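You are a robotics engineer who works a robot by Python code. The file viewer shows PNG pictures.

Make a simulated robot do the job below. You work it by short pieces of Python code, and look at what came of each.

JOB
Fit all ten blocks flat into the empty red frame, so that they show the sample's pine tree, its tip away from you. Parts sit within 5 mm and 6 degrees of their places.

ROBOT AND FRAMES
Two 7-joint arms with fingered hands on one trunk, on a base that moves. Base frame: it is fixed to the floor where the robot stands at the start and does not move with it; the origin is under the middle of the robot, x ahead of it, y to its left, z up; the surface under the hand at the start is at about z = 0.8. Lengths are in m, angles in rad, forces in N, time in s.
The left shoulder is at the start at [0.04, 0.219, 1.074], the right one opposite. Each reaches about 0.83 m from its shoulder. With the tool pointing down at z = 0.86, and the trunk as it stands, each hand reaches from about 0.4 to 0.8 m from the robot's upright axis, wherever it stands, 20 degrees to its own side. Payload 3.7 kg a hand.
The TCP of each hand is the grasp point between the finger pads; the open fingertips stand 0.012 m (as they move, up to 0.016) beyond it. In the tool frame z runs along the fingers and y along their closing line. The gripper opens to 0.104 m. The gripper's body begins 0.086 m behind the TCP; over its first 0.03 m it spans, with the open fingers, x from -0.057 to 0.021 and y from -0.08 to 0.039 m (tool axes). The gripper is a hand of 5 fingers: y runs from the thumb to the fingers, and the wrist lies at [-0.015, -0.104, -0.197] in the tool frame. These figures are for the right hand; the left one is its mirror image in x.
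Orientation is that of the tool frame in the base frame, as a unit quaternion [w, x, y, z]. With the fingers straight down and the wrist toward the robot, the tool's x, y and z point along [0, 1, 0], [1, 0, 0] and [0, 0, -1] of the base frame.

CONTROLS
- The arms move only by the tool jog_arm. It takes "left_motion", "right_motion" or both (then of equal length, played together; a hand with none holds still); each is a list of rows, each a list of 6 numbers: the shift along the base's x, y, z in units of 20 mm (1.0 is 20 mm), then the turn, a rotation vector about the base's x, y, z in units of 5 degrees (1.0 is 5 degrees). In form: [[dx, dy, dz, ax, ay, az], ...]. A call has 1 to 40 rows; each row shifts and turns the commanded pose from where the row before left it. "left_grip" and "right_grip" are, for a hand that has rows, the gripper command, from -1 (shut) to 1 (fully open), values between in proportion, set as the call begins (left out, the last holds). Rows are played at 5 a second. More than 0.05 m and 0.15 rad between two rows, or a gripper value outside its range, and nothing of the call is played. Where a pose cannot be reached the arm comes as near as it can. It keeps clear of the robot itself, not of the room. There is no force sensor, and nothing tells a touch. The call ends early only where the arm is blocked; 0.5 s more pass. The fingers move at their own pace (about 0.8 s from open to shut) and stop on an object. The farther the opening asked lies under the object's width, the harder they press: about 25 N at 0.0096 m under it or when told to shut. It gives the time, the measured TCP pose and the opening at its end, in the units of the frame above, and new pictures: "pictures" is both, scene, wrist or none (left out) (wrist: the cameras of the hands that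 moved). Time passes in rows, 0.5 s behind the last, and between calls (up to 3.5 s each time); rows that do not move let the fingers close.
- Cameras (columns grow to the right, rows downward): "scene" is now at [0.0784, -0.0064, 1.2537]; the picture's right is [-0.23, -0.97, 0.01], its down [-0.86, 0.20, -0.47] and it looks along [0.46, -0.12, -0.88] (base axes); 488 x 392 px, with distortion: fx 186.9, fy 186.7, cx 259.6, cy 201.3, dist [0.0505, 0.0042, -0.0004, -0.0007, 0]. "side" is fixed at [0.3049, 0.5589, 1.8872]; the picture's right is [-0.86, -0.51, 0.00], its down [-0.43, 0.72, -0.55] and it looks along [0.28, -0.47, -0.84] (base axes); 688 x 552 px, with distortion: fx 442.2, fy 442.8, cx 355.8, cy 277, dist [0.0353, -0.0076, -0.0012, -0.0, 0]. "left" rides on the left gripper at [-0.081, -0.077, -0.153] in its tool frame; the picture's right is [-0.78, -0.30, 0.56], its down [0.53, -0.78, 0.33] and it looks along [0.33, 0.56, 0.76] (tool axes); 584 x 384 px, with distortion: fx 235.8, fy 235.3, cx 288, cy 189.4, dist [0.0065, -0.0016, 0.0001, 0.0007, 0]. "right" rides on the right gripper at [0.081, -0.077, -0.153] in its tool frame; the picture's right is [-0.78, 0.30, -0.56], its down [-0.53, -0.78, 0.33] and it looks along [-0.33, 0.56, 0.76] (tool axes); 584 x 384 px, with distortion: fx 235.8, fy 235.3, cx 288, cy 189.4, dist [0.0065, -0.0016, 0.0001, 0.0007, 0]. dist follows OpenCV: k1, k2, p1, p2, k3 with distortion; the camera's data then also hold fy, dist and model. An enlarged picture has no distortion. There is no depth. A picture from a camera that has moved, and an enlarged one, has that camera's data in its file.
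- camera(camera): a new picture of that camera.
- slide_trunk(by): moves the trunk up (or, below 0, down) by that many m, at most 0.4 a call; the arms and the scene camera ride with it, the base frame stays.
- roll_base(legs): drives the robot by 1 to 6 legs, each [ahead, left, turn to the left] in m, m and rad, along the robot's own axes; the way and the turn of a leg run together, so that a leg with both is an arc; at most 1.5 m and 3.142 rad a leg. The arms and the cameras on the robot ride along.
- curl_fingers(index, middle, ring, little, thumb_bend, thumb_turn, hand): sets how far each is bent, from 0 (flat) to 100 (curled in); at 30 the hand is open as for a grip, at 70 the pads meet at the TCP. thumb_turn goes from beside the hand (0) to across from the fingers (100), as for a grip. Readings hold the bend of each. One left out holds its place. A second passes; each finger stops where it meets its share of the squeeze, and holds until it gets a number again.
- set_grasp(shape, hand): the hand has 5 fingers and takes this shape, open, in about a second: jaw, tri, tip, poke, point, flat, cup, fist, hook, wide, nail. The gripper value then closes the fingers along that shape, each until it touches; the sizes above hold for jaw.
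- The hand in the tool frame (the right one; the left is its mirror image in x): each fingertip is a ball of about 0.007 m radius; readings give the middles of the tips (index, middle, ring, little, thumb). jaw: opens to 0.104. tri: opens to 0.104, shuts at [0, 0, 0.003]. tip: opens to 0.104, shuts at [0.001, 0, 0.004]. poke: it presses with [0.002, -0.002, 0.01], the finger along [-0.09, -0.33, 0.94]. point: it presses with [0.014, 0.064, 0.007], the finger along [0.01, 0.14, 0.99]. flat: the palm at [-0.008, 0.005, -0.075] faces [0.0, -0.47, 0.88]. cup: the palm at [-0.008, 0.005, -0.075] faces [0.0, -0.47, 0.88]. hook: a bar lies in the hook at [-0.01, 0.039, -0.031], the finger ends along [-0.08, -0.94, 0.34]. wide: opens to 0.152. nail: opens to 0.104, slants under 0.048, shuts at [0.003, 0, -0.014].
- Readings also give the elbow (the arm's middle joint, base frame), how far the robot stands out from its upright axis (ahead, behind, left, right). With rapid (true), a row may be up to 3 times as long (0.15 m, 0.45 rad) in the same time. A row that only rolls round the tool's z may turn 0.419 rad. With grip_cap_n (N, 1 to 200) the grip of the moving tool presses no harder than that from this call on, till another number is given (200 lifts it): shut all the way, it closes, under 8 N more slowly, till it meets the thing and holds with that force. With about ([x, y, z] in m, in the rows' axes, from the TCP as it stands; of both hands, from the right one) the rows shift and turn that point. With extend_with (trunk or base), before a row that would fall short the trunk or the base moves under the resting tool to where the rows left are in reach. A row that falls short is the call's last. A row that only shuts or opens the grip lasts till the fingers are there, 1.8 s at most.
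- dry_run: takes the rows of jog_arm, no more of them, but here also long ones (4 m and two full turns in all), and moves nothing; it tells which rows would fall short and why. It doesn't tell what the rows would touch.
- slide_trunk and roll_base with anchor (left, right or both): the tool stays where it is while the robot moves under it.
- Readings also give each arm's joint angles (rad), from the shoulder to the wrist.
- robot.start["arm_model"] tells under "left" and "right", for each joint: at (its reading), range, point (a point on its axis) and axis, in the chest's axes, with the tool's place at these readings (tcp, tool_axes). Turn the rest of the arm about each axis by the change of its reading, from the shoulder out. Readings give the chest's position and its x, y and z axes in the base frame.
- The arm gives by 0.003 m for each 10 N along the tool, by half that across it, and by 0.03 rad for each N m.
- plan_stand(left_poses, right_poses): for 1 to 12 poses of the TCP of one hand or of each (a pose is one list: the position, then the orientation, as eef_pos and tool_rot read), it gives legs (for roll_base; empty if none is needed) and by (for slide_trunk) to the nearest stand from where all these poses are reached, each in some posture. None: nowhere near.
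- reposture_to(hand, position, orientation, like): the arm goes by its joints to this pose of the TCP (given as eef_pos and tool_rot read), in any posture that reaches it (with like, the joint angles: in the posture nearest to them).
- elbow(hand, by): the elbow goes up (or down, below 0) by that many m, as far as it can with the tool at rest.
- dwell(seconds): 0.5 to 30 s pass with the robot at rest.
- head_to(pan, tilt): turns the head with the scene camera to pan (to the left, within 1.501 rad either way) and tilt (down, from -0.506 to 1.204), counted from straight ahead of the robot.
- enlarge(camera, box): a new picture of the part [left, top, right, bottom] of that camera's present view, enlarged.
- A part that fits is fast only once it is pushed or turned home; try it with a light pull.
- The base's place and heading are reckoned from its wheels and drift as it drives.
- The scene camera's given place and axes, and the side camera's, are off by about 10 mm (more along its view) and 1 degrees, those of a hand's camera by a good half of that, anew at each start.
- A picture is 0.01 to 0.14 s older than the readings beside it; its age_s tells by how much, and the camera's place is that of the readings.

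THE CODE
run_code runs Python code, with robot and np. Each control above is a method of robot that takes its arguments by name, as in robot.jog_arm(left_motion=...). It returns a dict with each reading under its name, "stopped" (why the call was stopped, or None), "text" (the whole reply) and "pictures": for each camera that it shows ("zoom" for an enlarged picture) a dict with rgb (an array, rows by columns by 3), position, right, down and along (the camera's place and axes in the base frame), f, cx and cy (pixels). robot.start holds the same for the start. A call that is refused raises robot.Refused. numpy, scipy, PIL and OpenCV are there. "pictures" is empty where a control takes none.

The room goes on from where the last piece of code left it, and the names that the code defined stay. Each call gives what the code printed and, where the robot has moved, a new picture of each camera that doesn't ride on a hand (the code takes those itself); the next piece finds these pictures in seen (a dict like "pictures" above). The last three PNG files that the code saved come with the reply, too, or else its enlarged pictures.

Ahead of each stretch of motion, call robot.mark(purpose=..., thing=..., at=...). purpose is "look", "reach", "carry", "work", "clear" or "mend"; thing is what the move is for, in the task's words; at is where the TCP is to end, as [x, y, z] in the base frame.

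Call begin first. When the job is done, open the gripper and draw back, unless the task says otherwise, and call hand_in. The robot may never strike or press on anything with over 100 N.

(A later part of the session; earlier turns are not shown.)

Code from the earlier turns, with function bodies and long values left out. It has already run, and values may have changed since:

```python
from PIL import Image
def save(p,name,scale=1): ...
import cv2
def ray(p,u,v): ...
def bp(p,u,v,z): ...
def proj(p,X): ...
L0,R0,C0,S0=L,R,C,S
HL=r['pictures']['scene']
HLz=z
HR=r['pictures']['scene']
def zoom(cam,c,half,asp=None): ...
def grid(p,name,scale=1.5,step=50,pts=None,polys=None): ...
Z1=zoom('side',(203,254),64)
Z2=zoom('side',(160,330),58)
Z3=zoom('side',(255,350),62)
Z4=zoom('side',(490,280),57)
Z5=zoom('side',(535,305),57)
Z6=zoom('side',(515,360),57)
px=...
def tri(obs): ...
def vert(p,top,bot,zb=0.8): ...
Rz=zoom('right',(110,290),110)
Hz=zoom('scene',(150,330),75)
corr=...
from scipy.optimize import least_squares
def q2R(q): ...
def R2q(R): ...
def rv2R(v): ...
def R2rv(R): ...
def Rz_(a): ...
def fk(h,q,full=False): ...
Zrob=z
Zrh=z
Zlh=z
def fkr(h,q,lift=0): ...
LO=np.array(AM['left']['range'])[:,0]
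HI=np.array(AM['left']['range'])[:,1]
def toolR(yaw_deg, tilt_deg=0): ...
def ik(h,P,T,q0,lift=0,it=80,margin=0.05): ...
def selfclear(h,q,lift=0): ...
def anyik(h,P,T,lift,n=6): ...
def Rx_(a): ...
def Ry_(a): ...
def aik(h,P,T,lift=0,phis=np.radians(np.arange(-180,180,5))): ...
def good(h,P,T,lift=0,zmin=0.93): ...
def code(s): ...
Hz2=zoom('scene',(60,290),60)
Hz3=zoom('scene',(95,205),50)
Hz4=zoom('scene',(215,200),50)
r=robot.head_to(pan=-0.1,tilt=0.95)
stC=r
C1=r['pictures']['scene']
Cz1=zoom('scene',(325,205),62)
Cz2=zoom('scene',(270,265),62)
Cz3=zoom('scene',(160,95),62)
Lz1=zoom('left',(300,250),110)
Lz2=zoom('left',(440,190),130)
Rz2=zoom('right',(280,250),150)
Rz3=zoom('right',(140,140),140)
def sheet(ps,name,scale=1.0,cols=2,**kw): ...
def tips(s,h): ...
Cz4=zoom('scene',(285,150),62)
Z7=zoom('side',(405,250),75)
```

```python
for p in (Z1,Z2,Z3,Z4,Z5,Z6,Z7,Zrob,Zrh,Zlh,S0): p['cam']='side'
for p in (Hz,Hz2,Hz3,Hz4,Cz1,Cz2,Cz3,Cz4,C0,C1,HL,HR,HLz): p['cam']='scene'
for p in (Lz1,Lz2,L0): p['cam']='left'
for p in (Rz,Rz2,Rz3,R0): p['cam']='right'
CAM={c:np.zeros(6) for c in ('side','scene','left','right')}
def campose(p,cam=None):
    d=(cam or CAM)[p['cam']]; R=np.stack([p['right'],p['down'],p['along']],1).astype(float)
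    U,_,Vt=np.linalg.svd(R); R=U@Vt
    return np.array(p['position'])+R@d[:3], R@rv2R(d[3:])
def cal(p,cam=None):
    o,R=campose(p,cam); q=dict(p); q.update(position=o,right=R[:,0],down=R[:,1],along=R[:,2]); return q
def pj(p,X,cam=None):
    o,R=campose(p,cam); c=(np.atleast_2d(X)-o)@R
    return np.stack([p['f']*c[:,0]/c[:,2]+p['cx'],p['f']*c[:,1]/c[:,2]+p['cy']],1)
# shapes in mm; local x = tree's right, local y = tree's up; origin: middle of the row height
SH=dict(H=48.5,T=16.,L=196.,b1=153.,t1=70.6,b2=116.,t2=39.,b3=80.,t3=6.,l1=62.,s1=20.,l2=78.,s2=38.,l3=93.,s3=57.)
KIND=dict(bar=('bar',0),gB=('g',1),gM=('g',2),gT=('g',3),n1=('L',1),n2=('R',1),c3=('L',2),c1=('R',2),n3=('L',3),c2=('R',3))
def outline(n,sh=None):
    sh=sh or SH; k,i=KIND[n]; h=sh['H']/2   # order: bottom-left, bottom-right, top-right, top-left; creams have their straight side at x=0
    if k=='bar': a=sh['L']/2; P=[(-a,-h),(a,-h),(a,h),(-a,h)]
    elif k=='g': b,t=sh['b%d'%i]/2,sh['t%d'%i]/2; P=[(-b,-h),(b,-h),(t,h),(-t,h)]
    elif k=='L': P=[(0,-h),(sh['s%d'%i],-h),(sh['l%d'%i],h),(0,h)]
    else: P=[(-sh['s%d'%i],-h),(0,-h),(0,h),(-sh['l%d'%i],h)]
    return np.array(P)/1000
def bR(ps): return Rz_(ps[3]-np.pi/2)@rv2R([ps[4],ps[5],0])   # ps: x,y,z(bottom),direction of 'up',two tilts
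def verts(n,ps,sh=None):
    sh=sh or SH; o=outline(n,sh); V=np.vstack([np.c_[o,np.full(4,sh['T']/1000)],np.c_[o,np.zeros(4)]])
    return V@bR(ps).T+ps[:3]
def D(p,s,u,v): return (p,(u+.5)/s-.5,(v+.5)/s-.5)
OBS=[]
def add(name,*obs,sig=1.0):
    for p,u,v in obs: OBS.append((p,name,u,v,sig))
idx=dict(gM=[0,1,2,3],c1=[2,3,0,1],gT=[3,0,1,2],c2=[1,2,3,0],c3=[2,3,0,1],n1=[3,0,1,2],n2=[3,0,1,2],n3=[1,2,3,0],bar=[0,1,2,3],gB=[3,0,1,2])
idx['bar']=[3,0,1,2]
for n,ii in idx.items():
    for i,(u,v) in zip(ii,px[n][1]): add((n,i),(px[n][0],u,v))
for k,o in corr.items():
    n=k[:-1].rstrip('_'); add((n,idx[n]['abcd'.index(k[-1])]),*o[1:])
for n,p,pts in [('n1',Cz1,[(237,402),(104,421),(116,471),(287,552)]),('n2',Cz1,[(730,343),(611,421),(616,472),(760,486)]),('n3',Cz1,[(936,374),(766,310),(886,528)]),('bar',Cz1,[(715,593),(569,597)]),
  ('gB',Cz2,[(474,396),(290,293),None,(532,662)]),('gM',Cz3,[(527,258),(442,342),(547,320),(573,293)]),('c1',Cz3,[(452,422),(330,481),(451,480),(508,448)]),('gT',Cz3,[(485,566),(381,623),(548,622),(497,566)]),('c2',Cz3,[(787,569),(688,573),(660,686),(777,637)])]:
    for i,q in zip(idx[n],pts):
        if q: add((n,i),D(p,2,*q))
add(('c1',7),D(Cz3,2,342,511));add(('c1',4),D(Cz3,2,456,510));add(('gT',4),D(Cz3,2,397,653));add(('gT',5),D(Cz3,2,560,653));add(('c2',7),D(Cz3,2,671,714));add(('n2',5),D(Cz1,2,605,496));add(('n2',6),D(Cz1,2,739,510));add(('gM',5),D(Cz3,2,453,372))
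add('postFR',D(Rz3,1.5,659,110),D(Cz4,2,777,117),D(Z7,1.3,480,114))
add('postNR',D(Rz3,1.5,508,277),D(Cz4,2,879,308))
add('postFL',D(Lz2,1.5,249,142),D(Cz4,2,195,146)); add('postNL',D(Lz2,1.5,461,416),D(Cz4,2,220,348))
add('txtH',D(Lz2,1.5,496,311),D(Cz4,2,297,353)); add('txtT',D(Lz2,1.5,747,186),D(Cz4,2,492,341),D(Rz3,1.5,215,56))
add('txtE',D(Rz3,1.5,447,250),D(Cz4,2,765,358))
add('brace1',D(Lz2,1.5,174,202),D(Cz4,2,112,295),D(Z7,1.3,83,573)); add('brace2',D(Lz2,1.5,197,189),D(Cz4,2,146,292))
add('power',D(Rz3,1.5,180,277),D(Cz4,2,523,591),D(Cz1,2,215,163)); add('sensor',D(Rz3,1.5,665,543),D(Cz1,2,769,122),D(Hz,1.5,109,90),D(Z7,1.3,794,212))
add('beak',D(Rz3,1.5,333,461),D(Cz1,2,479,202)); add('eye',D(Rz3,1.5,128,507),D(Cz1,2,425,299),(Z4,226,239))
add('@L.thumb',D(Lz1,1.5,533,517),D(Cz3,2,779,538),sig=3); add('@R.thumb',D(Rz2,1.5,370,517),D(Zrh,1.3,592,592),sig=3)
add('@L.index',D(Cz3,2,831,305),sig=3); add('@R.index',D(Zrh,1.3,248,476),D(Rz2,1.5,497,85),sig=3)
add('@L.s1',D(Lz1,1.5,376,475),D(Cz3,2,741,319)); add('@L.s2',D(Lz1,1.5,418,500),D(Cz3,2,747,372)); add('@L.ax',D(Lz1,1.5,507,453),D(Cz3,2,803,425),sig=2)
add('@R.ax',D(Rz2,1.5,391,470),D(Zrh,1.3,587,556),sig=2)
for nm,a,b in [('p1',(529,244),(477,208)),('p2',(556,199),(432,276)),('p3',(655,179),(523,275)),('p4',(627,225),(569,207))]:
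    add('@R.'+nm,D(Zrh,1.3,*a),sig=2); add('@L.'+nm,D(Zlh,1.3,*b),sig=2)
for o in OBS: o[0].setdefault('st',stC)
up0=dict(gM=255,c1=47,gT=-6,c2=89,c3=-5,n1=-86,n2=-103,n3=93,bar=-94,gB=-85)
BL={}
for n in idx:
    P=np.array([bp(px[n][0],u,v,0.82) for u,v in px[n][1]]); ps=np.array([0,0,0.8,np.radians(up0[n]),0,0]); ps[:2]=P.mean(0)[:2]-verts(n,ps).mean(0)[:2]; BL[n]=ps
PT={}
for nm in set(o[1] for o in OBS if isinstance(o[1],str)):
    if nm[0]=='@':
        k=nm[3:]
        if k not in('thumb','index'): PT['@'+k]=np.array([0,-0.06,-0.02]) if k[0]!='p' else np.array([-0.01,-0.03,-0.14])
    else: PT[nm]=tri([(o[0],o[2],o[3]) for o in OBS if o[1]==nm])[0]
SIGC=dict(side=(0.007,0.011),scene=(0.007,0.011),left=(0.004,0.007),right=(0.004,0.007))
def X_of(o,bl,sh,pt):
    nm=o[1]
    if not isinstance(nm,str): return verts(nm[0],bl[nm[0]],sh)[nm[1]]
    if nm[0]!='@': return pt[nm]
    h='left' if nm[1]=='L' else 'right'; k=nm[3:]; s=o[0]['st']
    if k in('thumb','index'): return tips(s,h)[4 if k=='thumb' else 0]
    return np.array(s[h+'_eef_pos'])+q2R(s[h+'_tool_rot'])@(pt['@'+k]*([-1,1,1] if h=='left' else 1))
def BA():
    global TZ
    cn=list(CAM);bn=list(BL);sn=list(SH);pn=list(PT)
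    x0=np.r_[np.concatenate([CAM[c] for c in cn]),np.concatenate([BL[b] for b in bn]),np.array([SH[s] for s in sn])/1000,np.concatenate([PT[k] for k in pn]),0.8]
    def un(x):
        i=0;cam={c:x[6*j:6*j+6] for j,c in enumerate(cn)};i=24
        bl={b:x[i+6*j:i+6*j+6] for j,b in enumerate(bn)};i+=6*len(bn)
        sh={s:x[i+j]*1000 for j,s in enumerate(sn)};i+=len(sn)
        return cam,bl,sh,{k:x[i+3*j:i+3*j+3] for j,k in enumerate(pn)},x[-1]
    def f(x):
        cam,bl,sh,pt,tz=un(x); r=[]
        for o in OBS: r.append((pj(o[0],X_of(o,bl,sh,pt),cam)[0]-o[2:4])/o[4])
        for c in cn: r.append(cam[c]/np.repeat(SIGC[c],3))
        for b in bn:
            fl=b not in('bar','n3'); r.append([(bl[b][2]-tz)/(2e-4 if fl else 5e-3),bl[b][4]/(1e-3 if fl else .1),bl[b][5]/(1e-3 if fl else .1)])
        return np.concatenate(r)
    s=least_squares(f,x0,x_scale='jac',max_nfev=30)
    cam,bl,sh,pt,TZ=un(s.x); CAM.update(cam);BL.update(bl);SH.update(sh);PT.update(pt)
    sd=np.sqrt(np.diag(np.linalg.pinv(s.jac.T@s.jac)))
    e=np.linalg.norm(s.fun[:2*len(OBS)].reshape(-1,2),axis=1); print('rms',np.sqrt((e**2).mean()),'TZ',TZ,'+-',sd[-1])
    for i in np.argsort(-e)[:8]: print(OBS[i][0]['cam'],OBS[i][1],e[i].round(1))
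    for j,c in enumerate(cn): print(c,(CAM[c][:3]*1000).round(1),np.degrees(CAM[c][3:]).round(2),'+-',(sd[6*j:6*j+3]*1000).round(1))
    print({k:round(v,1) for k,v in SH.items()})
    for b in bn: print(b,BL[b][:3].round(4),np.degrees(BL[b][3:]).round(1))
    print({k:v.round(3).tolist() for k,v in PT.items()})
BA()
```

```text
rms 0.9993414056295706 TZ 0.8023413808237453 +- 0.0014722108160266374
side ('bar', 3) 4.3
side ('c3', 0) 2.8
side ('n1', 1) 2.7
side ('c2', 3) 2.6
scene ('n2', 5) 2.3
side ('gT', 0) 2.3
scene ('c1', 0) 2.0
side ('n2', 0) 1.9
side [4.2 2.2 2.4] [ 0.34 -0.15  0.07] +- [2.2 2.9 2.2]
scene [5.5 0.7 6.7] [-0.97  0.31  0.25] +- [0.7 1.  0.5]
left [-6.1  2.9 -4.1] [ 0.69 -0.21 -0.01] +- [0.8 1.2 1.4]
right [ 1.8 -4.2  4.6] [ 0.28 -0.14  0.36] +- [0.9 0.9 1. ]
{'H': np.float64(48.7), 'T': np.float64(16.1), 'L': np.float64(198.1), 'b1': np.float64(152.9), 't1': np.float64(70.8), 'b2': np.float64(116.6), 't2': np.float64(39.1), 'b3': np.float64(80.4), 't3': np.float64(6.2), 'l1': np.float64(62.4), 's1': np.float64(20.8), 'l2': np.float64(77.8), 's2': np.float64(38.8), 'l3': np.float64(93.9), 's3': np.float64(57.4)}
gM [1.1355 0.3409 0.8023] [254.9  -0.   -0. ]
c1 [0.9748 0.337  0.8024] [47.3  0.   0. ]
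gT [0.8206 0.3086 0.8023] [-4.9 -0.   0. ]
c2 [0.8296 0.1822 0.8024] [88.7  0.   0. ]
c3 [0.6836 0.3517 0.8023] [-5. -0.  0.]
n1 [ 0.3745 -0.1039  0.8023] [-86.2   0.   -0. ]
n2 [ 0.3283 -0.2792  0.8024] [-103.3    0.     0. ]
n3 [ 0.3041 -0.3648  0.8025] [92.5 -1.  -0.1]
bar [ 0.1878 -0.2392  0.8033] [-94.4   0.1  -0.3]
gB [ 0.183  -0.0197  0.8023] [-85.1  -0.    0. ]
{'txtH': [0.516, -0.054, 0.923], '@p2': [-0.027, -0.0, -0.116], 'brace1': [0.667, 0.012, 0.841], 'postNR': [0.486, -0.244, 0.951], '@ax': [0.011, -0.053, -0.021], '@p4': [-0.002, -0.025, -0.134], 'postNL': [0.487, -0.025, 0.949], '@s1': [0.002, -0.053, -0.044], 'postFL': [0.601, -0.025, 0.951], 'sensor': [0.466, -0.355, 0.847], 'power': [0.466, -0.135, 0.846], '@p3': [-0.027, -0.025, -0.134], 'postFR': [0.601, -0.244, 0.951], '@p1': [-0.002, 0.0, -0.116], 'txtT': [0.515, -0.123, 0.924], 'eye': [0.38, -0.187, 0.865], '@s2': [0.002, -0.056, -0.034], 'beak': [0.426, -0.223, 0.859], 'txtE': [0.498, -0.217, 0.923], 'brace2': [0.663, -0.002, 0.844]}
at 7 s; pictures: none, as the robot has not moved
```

```python
def plane(p,a,b):
    p=cal(p); n=np.cross(ray(p,*a),ray(p,*b)); n/=np.linalg.norm(n); return n,n@p['position']
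def d2(s,u,v): return ((u+.5)/s-.5,(v+.5)/s-.5)
n1_,c1_=plane(Z6,(0,214),(545,484)); n2_,c2_=plane(Cz2,d2(2,170,0),d2(2,176,783))
for x in (0.1,0.18,0.26,0.35):
    print('rim',x,np.linalg.solve([n1_[1:],n2_[1:]],[c1_-n1_[0]*x,c2_-n2_[0]*x]).round(4))
print('foot',bp(cal(Cz2),*d2(2,194,0),TZ).round(3),bp(cal(Cz2),*d2(2,210,783),TZ).round(3))
for n in BL: print(n,verts(n,BL[n])[:4,:2].round(3).tolist())
print('bird foot',bp(cal(Cz1),*d2(2,423,447),TZ).round(3), 'head',tri([(cal(Cz1),*d2(2,463,345)),(cal(Z4),261,244)])[0].round(3))
print('plugs',[bp(cal(Cz2),*d2(2,*q),TZ+0.006).round(3) for q in [(565,160),(720,148),(630,438),(790,424),(700,780)]])
Za=zoom('side',(320,265),85); grid(Za,'a.png',1.3); Za['cam']='side'
Cz5=zoom('scene',(215,95),70); Cz5['cam']='scene'; grid(Cz5,'b.png',2)
# top view of the table from the side camera
def topview(p,x0,x1,y0,y1,z,res=0.001):
    xs=np.arange(x1,x0,-res); ys=np.arange(y1,y0,-res); X,Y=np.meshgrid(xs,ys,indexing='ij')
    q=proj(cal(p),np.c_[X.ravel(),Y.ravel(),np.full(X.size,z)]).reshape(*X.shape,2).astype(np.float32)
    im=cv2.remap(np.ascontiguousarray(p['rgb']).astype(np.uint8),q[...,0],q[...,1],cv2.INTER_CUBIC)
    stp=0.1 if res<0.003 else 0.5
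    for x in np.arange(np.ceil(x0/stp)*stp,x1,stp):
        v=int((x1-x)/res); cv2.line(im,(0,v),(im.shape[1],v),(0,255,255),1); cv2.putText(im,'%.1f'%x,(2,v-2),0,0.45,(255,255,0),1)
    for y in np.arange(np.ceil(y0/stp)*stp,y1,stp):
        u=int((y1-y)/res); cv2.line(im,(u,0),(u,im.shape[0]),(0,255,255),1); cv2.putText(im,'%.1f'%y,(u+2,12),0,0.45,(255,255,0),1)
    return im
Image.fromarray(topview(S0,0.0,1.3,-0.5,0.8,TZ,0.0013)).save('c.png')
```

```text
rim 0.1 [0.0414 0.8743]
rim 0.18 [0.0411 0.8719]
rim 0.26 [0.0409 0.8694]
rim 0.35 [0.0407 0.8667]
foot [0.375 0.039 0.802] [0.132 0.041 0.802]
gM [[1.198, 0.349], [1.086, 0.38], [1.11, 0.322], [1.148, 0.312]]
c1 [[0.93, 0.345], [0.958, 0.319], [0.991, 0.355], [0.934, 0.408]]
gT [[0.8, 0.351], [0.793, 0.271], [0.845, 0.303], [0.845, 0.31]]
c2 [[0.772, 0.159], [0.829, 0.158], [0.83, 0.207], [0.736, 0.209]]
c3 [[0.659, 0.354], [0.656, 0.315], [0.701, 0.272], [0.708, 0.35]]
n1 [[0.373, -0.08], [0.352, -0.081], [0.314, -0.132], [0.376, -0.128]]
n2 [[0.354, -0.26], [0.334, -0.255], [0.323, -0.303], [0.383, -0.317]]
n3 [[0.305, -0.389], [0.362, -0.386], [0.397, -0.336], [0.303, -0.34]]
bar [[0.288, -0.223], [0.091, -0.207], [0.087, -0.256], [0.285, -0.271]]
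gB [[0.257, 0.011], [0.105, -0.002], [0.15, -0.047], [0.22, -0.041]]
bird foot [ 0.36  -0.197  0.802] head [ 0.365 -0.198  0.859]
plugs [array([ 0.297, -0.082,  0.808]), array([ 0.296, -0.134,  0.808]), array([ 0.207, -0.086,  0.808]), array([ 0.206, -0.134,  0.808]), array([ 0.119, -0.088,  0.808])]
at 7 s; pictures: a.png, b.png, c.png
```

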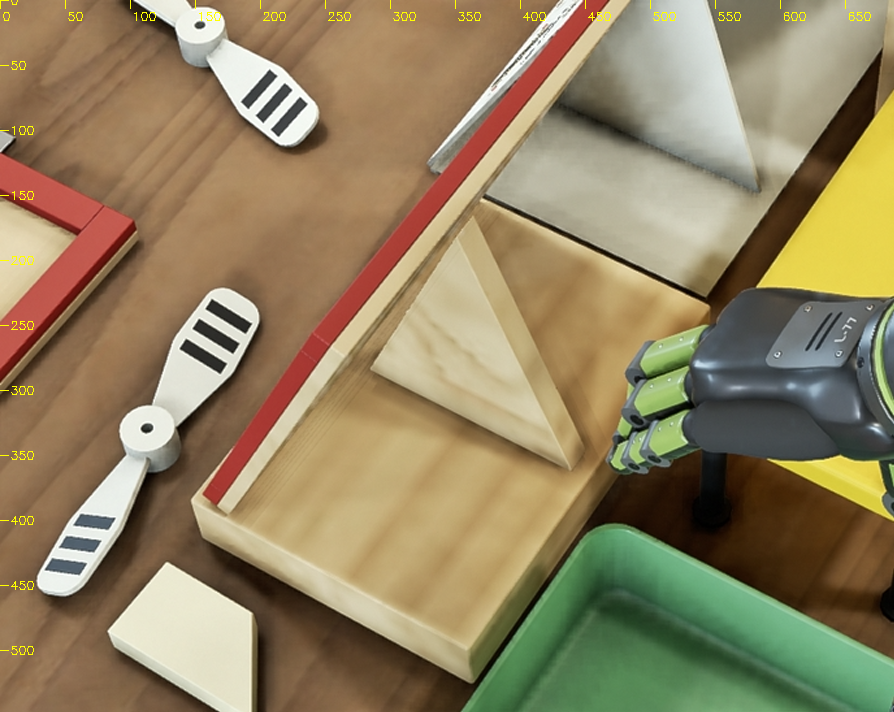

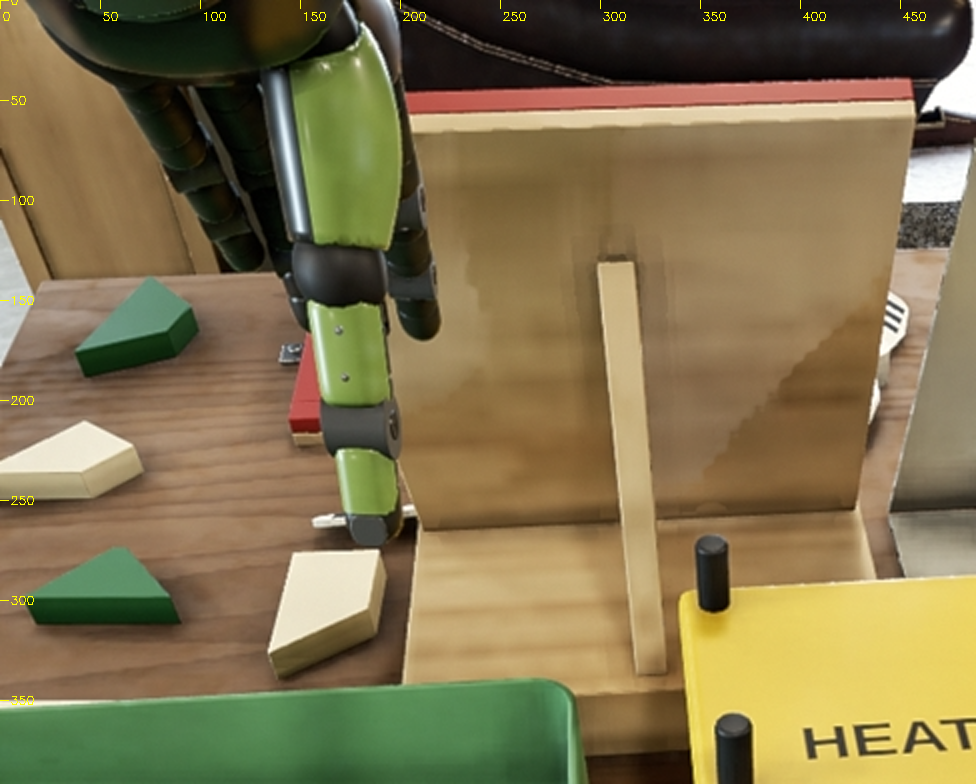

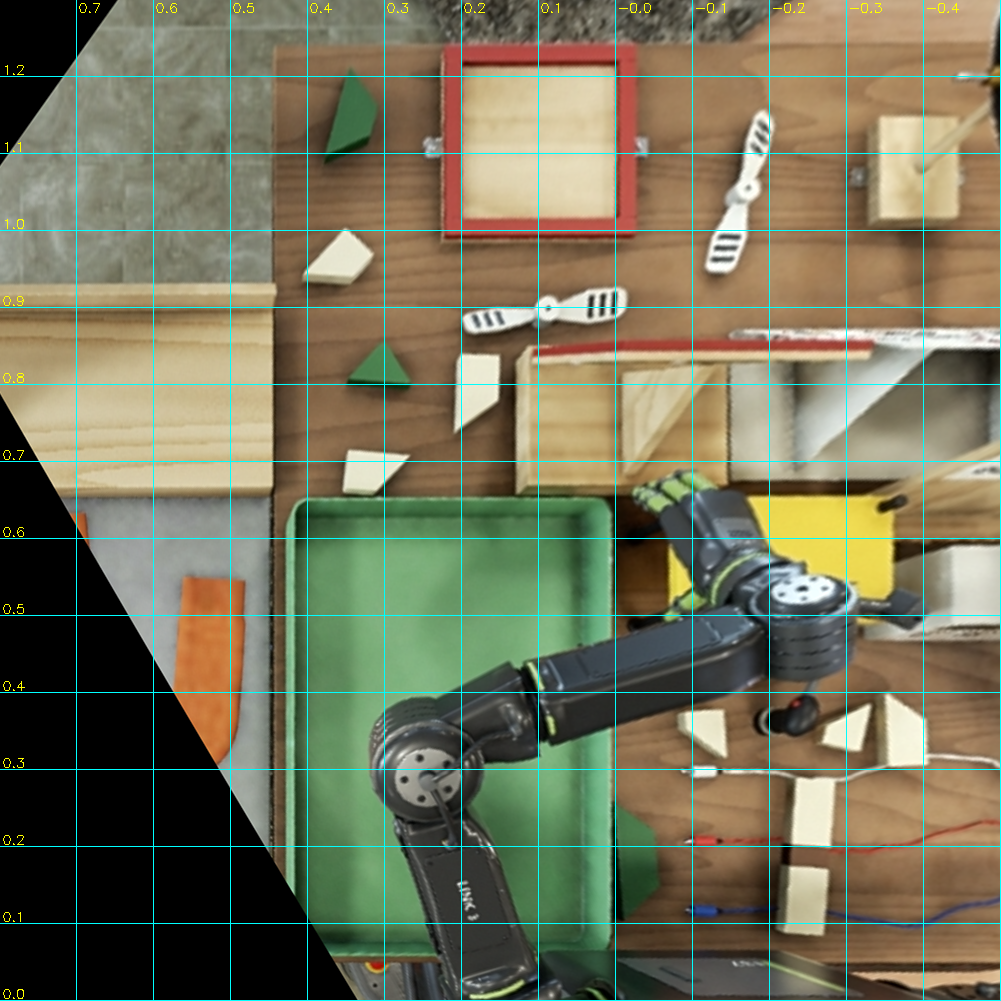

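```python
robot.mark(purpose='reach',thing='small cream block',at=[0.345,-0.28,0.81])
r=robot.set_grasp(shape='tri',hand='right'); ST=r
print(r['text'])
_zoom=zoom
def zoom(cam,c,half):
    p=_zoom(cam,c,half); p['cam']=cam; p['st']=ST; return p
a=zoom('side',(515,160),57); b=zoom('scene',(440,75),60); c=zoom('right',(280,250),150)
grid(cal(a),'a.png',1.3,pts=tips(ST,'right')); grid(cal(b),'b.png',1.8,pts=tips(ST,'right')); grid(cal(c),'c.png',1.5,pts=tips(ST,'right'))
```

```text
t: 7.8
left_eef_pos: [0.5122, 0.0748, 1.0553]
left_tool_rot: [0.001, 0.707, 0.708, 0.001]
left_grip_width: 0.1035
left_shape: jaw
left_bend: [30.0, 30.0, 30.0, 30.0, 30.0, 97.0]
left_fingertips: [[-0.0056, 0.0579, 0.0027], [0.0111, 0.059, 0.0039], [0.0278, 0.0598, 0.0], [0.0429, 0.0569, -0.0188], [-0.0003, -0.0587, 0.0023]]
left_joint angles: [1.866, 0.461, -1.386, 1.676, -1.876, 1.634, -1.969]
left_elbow: [0.3182, 0.3405, 1.1633]
right_eef_pos: [0.4012, -0.3782, 1.0577]
right_tool_rot: [0.003, 0.707, 0.707, 0.0]
right_grip_width: 0.1022
right_shape: tri
right_bend: [31.0, 30.0, 92.0, 92.0, 30.0, 97.0]
right_fingertips: [[0.0076, 0.0583, 0.0027], [-0.0088, 0.0591, 0.0047], [-0.0251, -0.0064, -0.0512], [-0.0359, -0.009, -0.056], [-0.0006, -0.0593, 0.0018]]
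right_joint angles: [0.126, 1.888, 0.258, 1.984, 1.726, -1.211, 0.511]
right_elbow: [0.0444, -0.5209, 1.1763]
trunk travel left (down, up): [-0.311, 0.161]
robot x, y, heading: [-0.0019, -0.0024, -0.001]
stands out: [0.587, 0.399, 0.42, 0.584]
chest position: [-0.0083, 0.0082, 1.0745]
chest axes: [[1.0, 0.0001, 0.0085], [0.0, 1.0, -0.0082], [-0.0085, 0.0082, 0.9999]]
head pan, tilt: [-0.098, 0.949]
at 8 s; pictures: scene, side, a.png, b.png, c.png
```

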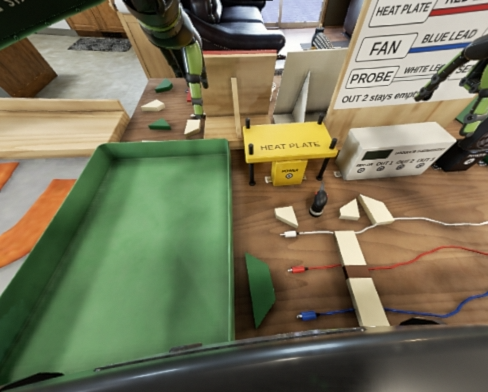

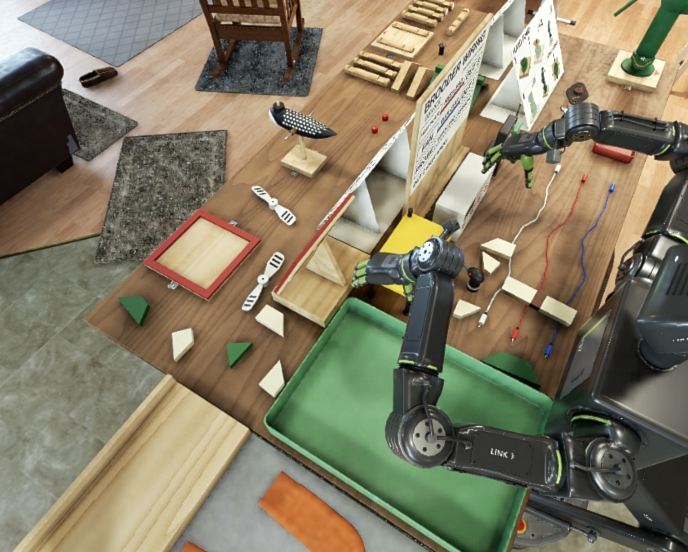

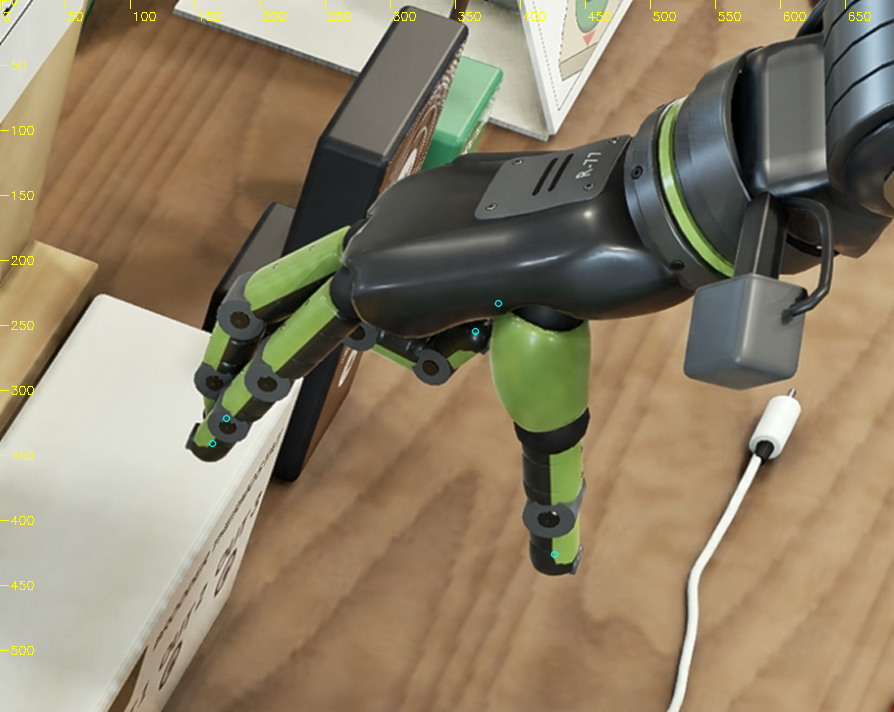

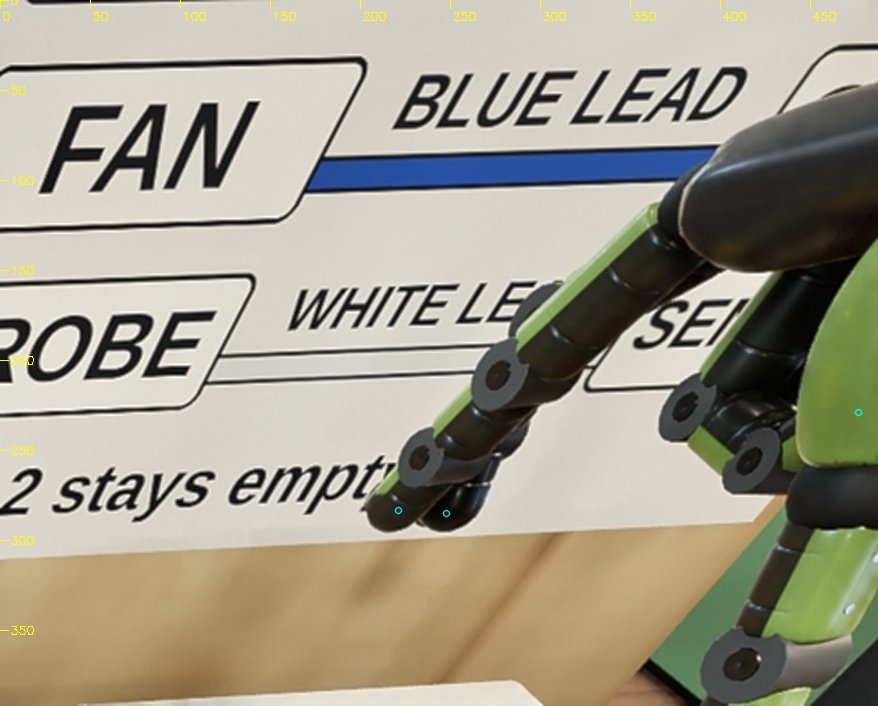

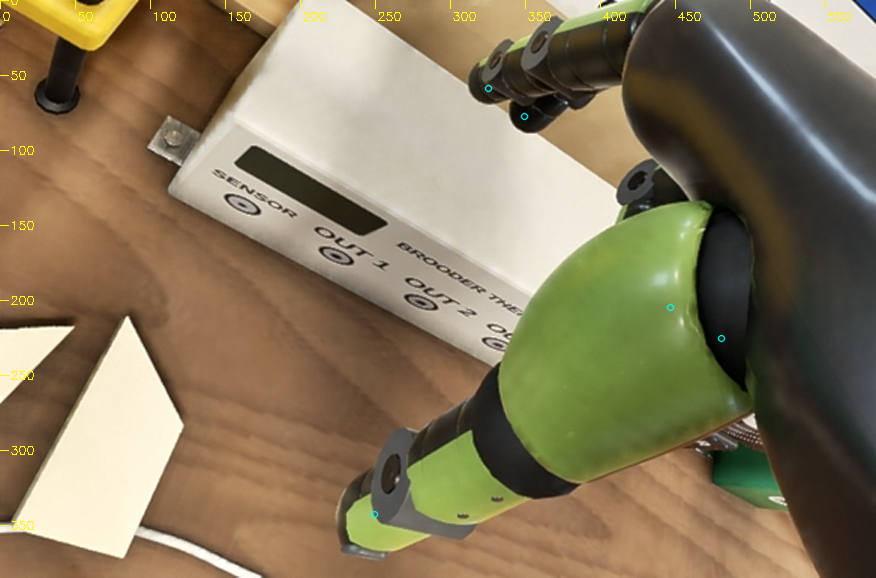

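```python
def totool(X,s,h): return q2R(s[h+'_tool_rot']).T@(np.array(X)-s[h+'_eef_pos'])
J={'idxPIP':[(a,1.3,267,383),(b,1.8,498,374),(c,1.5,540,45)],'idxDIP':[(a,1.3,227,426),(b,1.8,421,458),(c,1.5,496,62)],
'ringDIP':[(a,1.3,431,368),(b,1.8,748,462)],'ringPIP':[(a,1.3,358,333),(b,1.8,686,406),(c,1.5,641,180)],'thIP':[(a,1.3,548,518),(b,1.8,740,664),(c,1.5,391,472)],
'idxtip':[(a,1.3,208,442),(b,1.8,391,506),(c,1.5,490,83)]}
for k,o in J.items():
    X,res=tri([(cal(p),*d2(s,u,v)) for p,s,u,v in o]); print(k,totool(X,ST,'right').round(4),(res*1000).round(1))
def onplane(p,u,v,x):
    p=cal(p); R=q2R(ST['right_tool_rot']); o=totool(p['position'],ST,'right'); d=R.T@ray(p,u,v); return (o+d*(x-o[0])/d[0]).round(4)
print('midPIP',onplane(a,*d2(1.3,240,319),-0.003),'midDIP',onplane(a,*d2(1.3,213,382),-0.001),'knuckle',onplane(a,*d2(1.3,345,295),0.012))
print('thumb base',[onplane(a,*d2(1.3,*q),0.0) for q in [(492,340),(590,350),(517,435),(588,420)]])
def path(h,wps,s=None,step=0.03,ang=8.0,P0=None,R0=None):
    """rows through waypoints (pos,R[,step])"""
    s=s or ST; P=np.array(s[h+'_eef_pos'] if P0 is None else P0,float); R=q2R(s[h+'_tool_rot']) if R0 is None else R0; rows=[]
    for w in wps:
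        d=np.array(w[0])-P; rv=R2rv(w[1]@R.T); stp=w[2] if len(w)>2 else step
        n=int(max(1,np.ceil(np.linalg.norm(d)/stp-1e-6),np.ceil(np.degrees(np.linalg.norm(rv))/ang-1e-6)))
        rows+=[list(np.r_[d/n/0.02,np.degrees(rv)/n/5])]*n; P=np.array(w[0],float);R=w[1]
    return [[float(v) for v in r_] for r_ in rows]
off=np.array([0.17,0.05,0])  # as if the base stood 0.17 back and 0.05 to the right
for nm,wps in {'A':[(off+[0.338,-0.28,0.90],toolR(77)),(off+[0.338,-0.28,0.813],toolR(77)),(off+[0.338,-0.28,0.93],toolR(77)),(off+[0.17,-0.02,0.93],toolR(95)),(off+[0.17,-0.02,0.81],toolR(95))],
               'B':[(off+[0.338,-0.28,0.90],toolR(-103)),(off+[0.338,-0.28,0.813],toolR(-103)),(off+[0.338,-0.28,0.93],toolR(-103)),(off+[0.17,-0.02,0.93],toolR(-85)),(off+[0.17,-0.02,0.81],toolR(-85))]}.items():
    d=robot.dry_run(right_motion=path('right',wps,step=0.1,ang=20)); print(nm,d['text'])
d=robot.dry_run(left_motion=path('left',[(off+[0.33,-0.36,0.93],toolR(-88)),(off+[0.33,-0.36,0.813],toolR(-88)),(off+[0.187,-0.24,0.81],toolR(-94))],step=0.1,ang=20)); print(d['text'], d.keys())
```

```text
idxPIP [ 0.0175  0.0456 -0.0384] [0.1 0.2 0.2]
idxDIP [ 0.0157  0.0538 -0.0141] [0.  0.1 0.1]
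ringDIP [-0.0185  0.0018 -0.0366] [0.2 0.2]
ringPIP [-0.0226  0.0289 -0.0371] [0.7 0.5 1. ]
thIP [ 0.0106 -0.0532 -0.021 ] [0.2 0.1 0.1]
idxtip [0.0081 0.0599 0.0023] [0.3 0.6 0.4]
midPIP [-0.003   0.0638 -0.0415] midDIP [-0.001   0.0656 -0.0147] knuckle [ 0.012   0.0318 -0.0774]
thumb base [array([ 0.    , -0.0148, -0.0707]), array([ 0.    , -0.0438, -0.0799]), array([ 0.    , -0.0333, -0.0391]), array([ 0.    , -0.0518, -0.0545])]
A right hand would fall short: row 11, 12, 13 (row 11: joint 1, 2 at its end (1 is at the shoulder); short by 0.031 m and 0.035 rad; another posture of the arm reaches the last pose; with extend_with the robot looks for a place from which the rows are in reach)
right fingertips at the last pose, as now bent (base frame): [[0.329, 0.086, 0.806], [0.346, 0.088, 0.805], [0.367, 0.024, 0.86], [0.378, 0.023, 0.865], [0.347, -0.03, 0.807]]
B right hand would fall short: row 6, 7, 8, 9, 10, 11, 12, 13, 14, 15 (row 6: joint 1, 2 at its end (1 is at the shoulder); short by 0.037 m and 0.279 rad; another posture of the arm reaches the last pose; with extend_with the robot looks for a place from which the rows are in reach)
right fingertips at the last pose, as now bent (base frame): [[0.355, -0.028, 0.805], [0.338, -0.03, 0.804], [0.316, 0.034, 0.86], [0.305, 0.035, 0.865], [0.337, 0.088, 0.807]]
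left hand would fall short: row 4, 5, 6, 7, 8, 9 (row 4: joint 7 at its end (1 is at the shoulder); short by 0.034 m and 0.14 rad; another posture of the arm reaches the last pose; with extend_with the robot looks for a place from which the rows are in reach)
left fingertips at the last pose, as now bent (base frame): [[0.348, -0.249, 0.806], [0.365, -0.251, 0.805], [0.382, -0.253, 0.809], [0.397, -0.251, 0.828], [0.362, -0.132, 0.807]] dict_keys(['stopped', 'text', 'left hand would fall short', 'left fingertips at the last pose, as now bent (base frame)', 'pictures'])
at 8 s; pictures: scene, side
```

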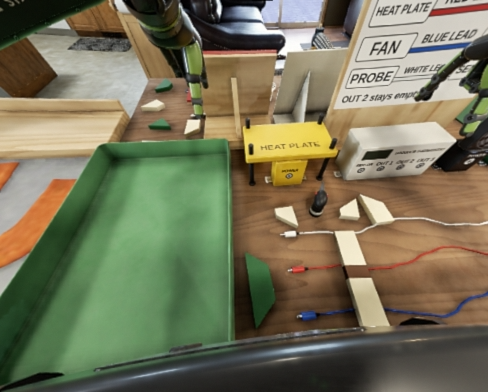

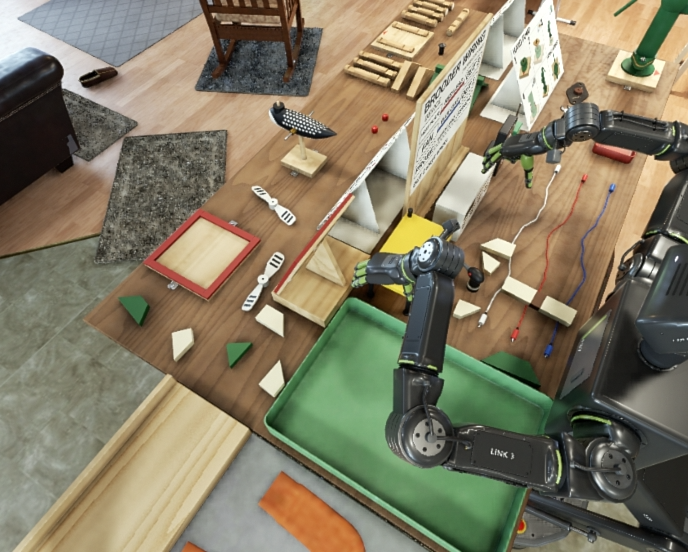

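```python
def show(h,P,yaw,lift=0,tilt=0,every=3,br=None):
    s=good(h,P,toolR(yaw,tilt),lift)
    print(h,np.round(P,3),yaw)
    for b in sorted(set(s[:,8])):
        if br is not None and b not in br: continue
        t=s[s[:,8]==b]; m=np.minimum(t[:,:7]-LO,HI-t[:,:7]).min(1); i=np.argmax(m)
        print('  br',int(b),'phi',np.degrees(t[:,7]).min().round(),np.degrees(t[:,7]).max().round(),'best',np.degrees(t[i,7]).round(),t[i,:7].round(2),'m',m[i].round(2),'el',t[i,9:12].round(2))
off=np.array([0.17,0.10,0])
show('left',off+[0.342,-0.28,0.813],-103);show('left',off+[0.36,-0.105,0.813],-86);show('left',off+[0.183,-0.02,0.813],-85)
show('right',off+[0.335,-0.363,0.813],92);show('right',off+[0.188,-0.24,0.813],86)
print('far, back stand')
show('left',[0.47,0,0.82],0);show('right',[0.42,0,0.82],0)
print('far, near stand')
for P,y in [([0.70,-0.23,0.813],-5),([0.56,-0.21,0.813],-5),([0.58,-0.08,0.813],89),([0.42,-0.26,0.813],47),([0.25,-0.24,0.813],255),([0.25,-0.24,0.813],75),([0.355,-0.07,0.82],180),([0.355,0.07,0.82],180),([0.30,-0.07,0.82],180),([0.30,0.07,0.82],180)]: show('right',P,y,br=(0,1))
```

```text
left [ 0.512 -0.18   0.813] -103
  br 0 phi 70.0 105.0 best 85.0 [ 1.44 -0.36 -1.55  0.36  2.06 -1.21 -1.21] m 0.04 el [0.32 0.1  1.04]
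  br 1 phi 70.0 105.0 best 85.0 [ 1.44 -0.36 -1.55  0.36 -1.08  1.21  1.93] m 0.04 el [0.32 0.1  1.04]
left [ 0.53  -0.005  0.813] -86
  br 0 phi 45.0 130.0 best 90.0 [ 1.46  0.33 -1.6   1.2   1.93 -0.97 -0.78] m 0.73 el [0.34 0.31 1.04]
  br 1 phi 45.0 145.0 best 105.0 [ 1.6   0.31 -1.87  1.2  -0.94  0.84  2.27] m 0.7 el [0.34 0.31 1.08]
left [0.353 0.08  0.813] -85
  br 0 phi 65.0 130.0 best 65.0 [ 0.89  0.77 -0.99  2.11  1.4  -1.26 -0.34] m 0.4 el [0.23 0.43 0.93]
  br 1 phi 65.0 130.0 best 120.0 [ 1.98  0.69 -2.31  2.11 -1.21  0.4   2.7 ] m 0.26 el [0.27 0.42 1.16]
  br 2 phi 125.0 125.0 best 125.0 [-1.1   2.5   0.74  2.11  2.05 -0.33 -0.53] m 0.05 el [0.27 0.41 1.18]
  br 3 phi 125.0 125.0 best 125.0 [-1.1   2.5   0.74  2.11 -1.09  0.33  2.61] m 0.05 el [0.27 0.41 1.18]
right [ 0.505 -0.263  0.813] 92
  br 0 phi -145.0 125.0 best 90.0 [ 1.39  0.89 -1.5   1.23  2.13 -1.3  -1.39] m 0.7 el [ 0.24 -0.45  1.04]
  br 1 phi -145.0 130.0 best 100.0 [ 1.54  0.89 -1.77  1.23 -0.85  1.22  1.69] m 0.79 el [ 0.25 -0.44  1.07]
right [ 0.358 -0.14   0.813] 86
  br 0 phi 65.0 120.0 best 65.0 [ 0.71  0.92 -0.75  2.08  1.55 -1.31 -0.59] m 0.43 el [ 0.18 -0.46  0.94]
  br 1 phi 65.0 120.0 best 65.0 [ 0.71  0.92 -0.75  2.08 -1.59  1.31  2.55] m 0.43 el [ 0.18 -0.46  0.94]
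  br 2 phi 120.0 135.0 best 130.0 [-0.96  2.37  0.51  2.08  2.55 -0.39 -1.19] m 0.19 el [ 0.23 -0.42  1.2 ]
  br 3 phi 120.0 140.0 best 130.0 [-0.96  2.37  0.51  2.08 -0.59  0.39  1.95] m 0.19 el [ 0.23 -0.42  1.2 ]
far, back stand
left [0.47 0.   0.82] 0
  br 0 phi 65.0 155.0 best 105.0 [ 1.68  0.27 -1.88  1.85  0.93 -1.33  1.74] m 0.67 el [0.34 0.29 1.1 ]
  br 1 phi 65.0 155.0 best 105.0 [ 1.68  0.27 -1.88  1.85 -2.21  1.33 -1.4 ] m 0.65 el [0.34 0.29 1.1 ]
right [0.42 0.   0.82] 0
  br 0 phi 65.0 160.0 best 95.0 [ 1.54  0.36 -1.75  2.05  0.83 -1.52  1.78] m 0.46 el [ 0.33 -0.3   1.07]
  br 1 phi 65.0 160.0 best 95.0 [ 1.54  0.36 -1.75  2.05 -2.32  1.52 -1.36] m 0.46 el [ 0.33 -0.3   1.07]
far, near stand
right [ 0.7   -0.23   0.813] -5
  br 0 phi -140.0 140.0 best 75.0 [ 1.32  0.45 -1.27  0.89  0.95 -1.02  0.58] m 0.85 el [ 0.32 -0.33  1.01]
  br 1 phi -140.0 140.0 best 110.0 [ 1.6   0.44 -1.95  0.89 -1.72  0.77 -2.43] m 0.57 el [ 0.33 -0.33  1.08]
right [ 0.56  -0.21   0.813] -5
  br 0 phi 60.0 130.0 best 85.0 [ 1.31  0.82 -1.44  1.72  0.84 -1.2   1.09] m 0.79 el [ 0.25 -0.43  1.02]
  br 1 phi 60.0 130.0 best 100.0 [ 1.59  0.81 -1.82  1.72 -2.21  1.04 -1.9 ] m 0.66 el [ 0.26 -0.43  1.08]
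right [ 0.58  -0.08   0.813] 89
  br 0 phi -140.0 125.0 best 85.0 [ 1.41  0.38 -1.48  0.9   2.04 -1.2  -1.17] m 0.79 el [ 0.33 -0.31  1.03]
  br 1 phi -140.0 140.0 best 90.0 [ 1.45  0.39 -1.58  0.9  -1.02  1.17  1.95] m 0.79 el [ 0.33 -0.31  1.04]
right [ 0.42  -0.26   0.813] 47
  br 0 phi -145.0 110.0 best 65.0 [ 0.39  1.06 -0.35  2.01  1.34 -1.22 -0.25] m 0.51 el [ 0.11 -0.49  0.94]
  br 1 phi -145.0 110.0 best -135.0 [ 2.06 -0.27  2.39  2.01  1.83  1.28  0.63] m 0.13 el [ 0.31 -0.14  1.21]
right [ 0.25  -0.24   0.813] 255
  br 0 phi 100.0 135.0 best 105.0 [ 1.72  0.74 -2.03  2.42  1.61 -1.85 -2.77] m 0.09 el [ 0.28 -0.41  1.11]
  br 1 phi 100.0 135.0 best 105.0 [ 1.72  0.74 -2.03  2.42 -1.53  1.85  0.37] m 0.09 el [ 0.28 -0.41  1.11]
right [ 0.25  -0.24   0.813] 75
  br 0 phi 70.0 90.0 best 70.0 [-0.41  1.1   0.34  2.42  1.62 -1.31 -0.68] m 0.1 el [-0.   -0.5   0.94]
  br 1 phi -150.0 90.0 best -145.0 [ 2.21 -0.09  2.46  2.42  1.5   1.23 -0.12] m 0.1 el [ 0.29 -0.19  1.25]
right [ 0.355 -0.07   0.82 ] 180
  br 0 phi 70.0 145.0 best 115.0 [ 1.77  0.32 -2.05  1.57  2.37 -1.47 -2.14] m 0.49 el [ 0.33 -0.29  1.13]
  br 1 phi 70.0 145.0 best 115.0 [ 1.77  0.32 -2.05  1.57 -0.77  1.47  1.  ] m 0.51 el [ 0.33 -0.29  1.13]
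right [0.355 0.07  0.82 ] 180
  br 0 phi 60.0 135.0 best 100.0 [ 1.57 -0.03 -1.78  1.21  2.26 -1.6  -1.96] m 0.37 el [ 0.35 -0.18  1.07]
  br 1 phi 60.0 155.0 best 100.0 [ 1.57 -0.03 -1.78  1.21 -0.88  1.6   1.19] m 0.37 el [ 0.35 -0.18  1.07]
right [ 0.3  -0.07  0.82] 180
  br 0 phi 65.0 145.0 best 110.0 [ 1.74  0.4  -1.98  1.81  2.3  -1.4  -1.97] m 0.56 el [ 0.33 -0.32  1.12]
  br 1 phi 65.0 145.0 best 110.0 [ 1.74  0.4  -1.98  1.81 -0.84  1.4   1.17] m 0.58 el [ 0.33 -0.32  1.12]
right [0.3  0.07 0.82] 180
  br 0 phi 55.0 135.0 best 90.0 [ 1.47  0.03 -1.65  1.47  2.13 -1.57 -1.73] m 0.44 el [ 0.35 -0.2   1.05]
  br 1 phi 55.0 160.0 best 90.0 [ 1.47  0.03 -1.65  1.47 -1.01  1.57  1.41] m 0.44 el [ 0.35 -0.2   1.05]
at 8 s; pictures: none, as the robot has not moved
```

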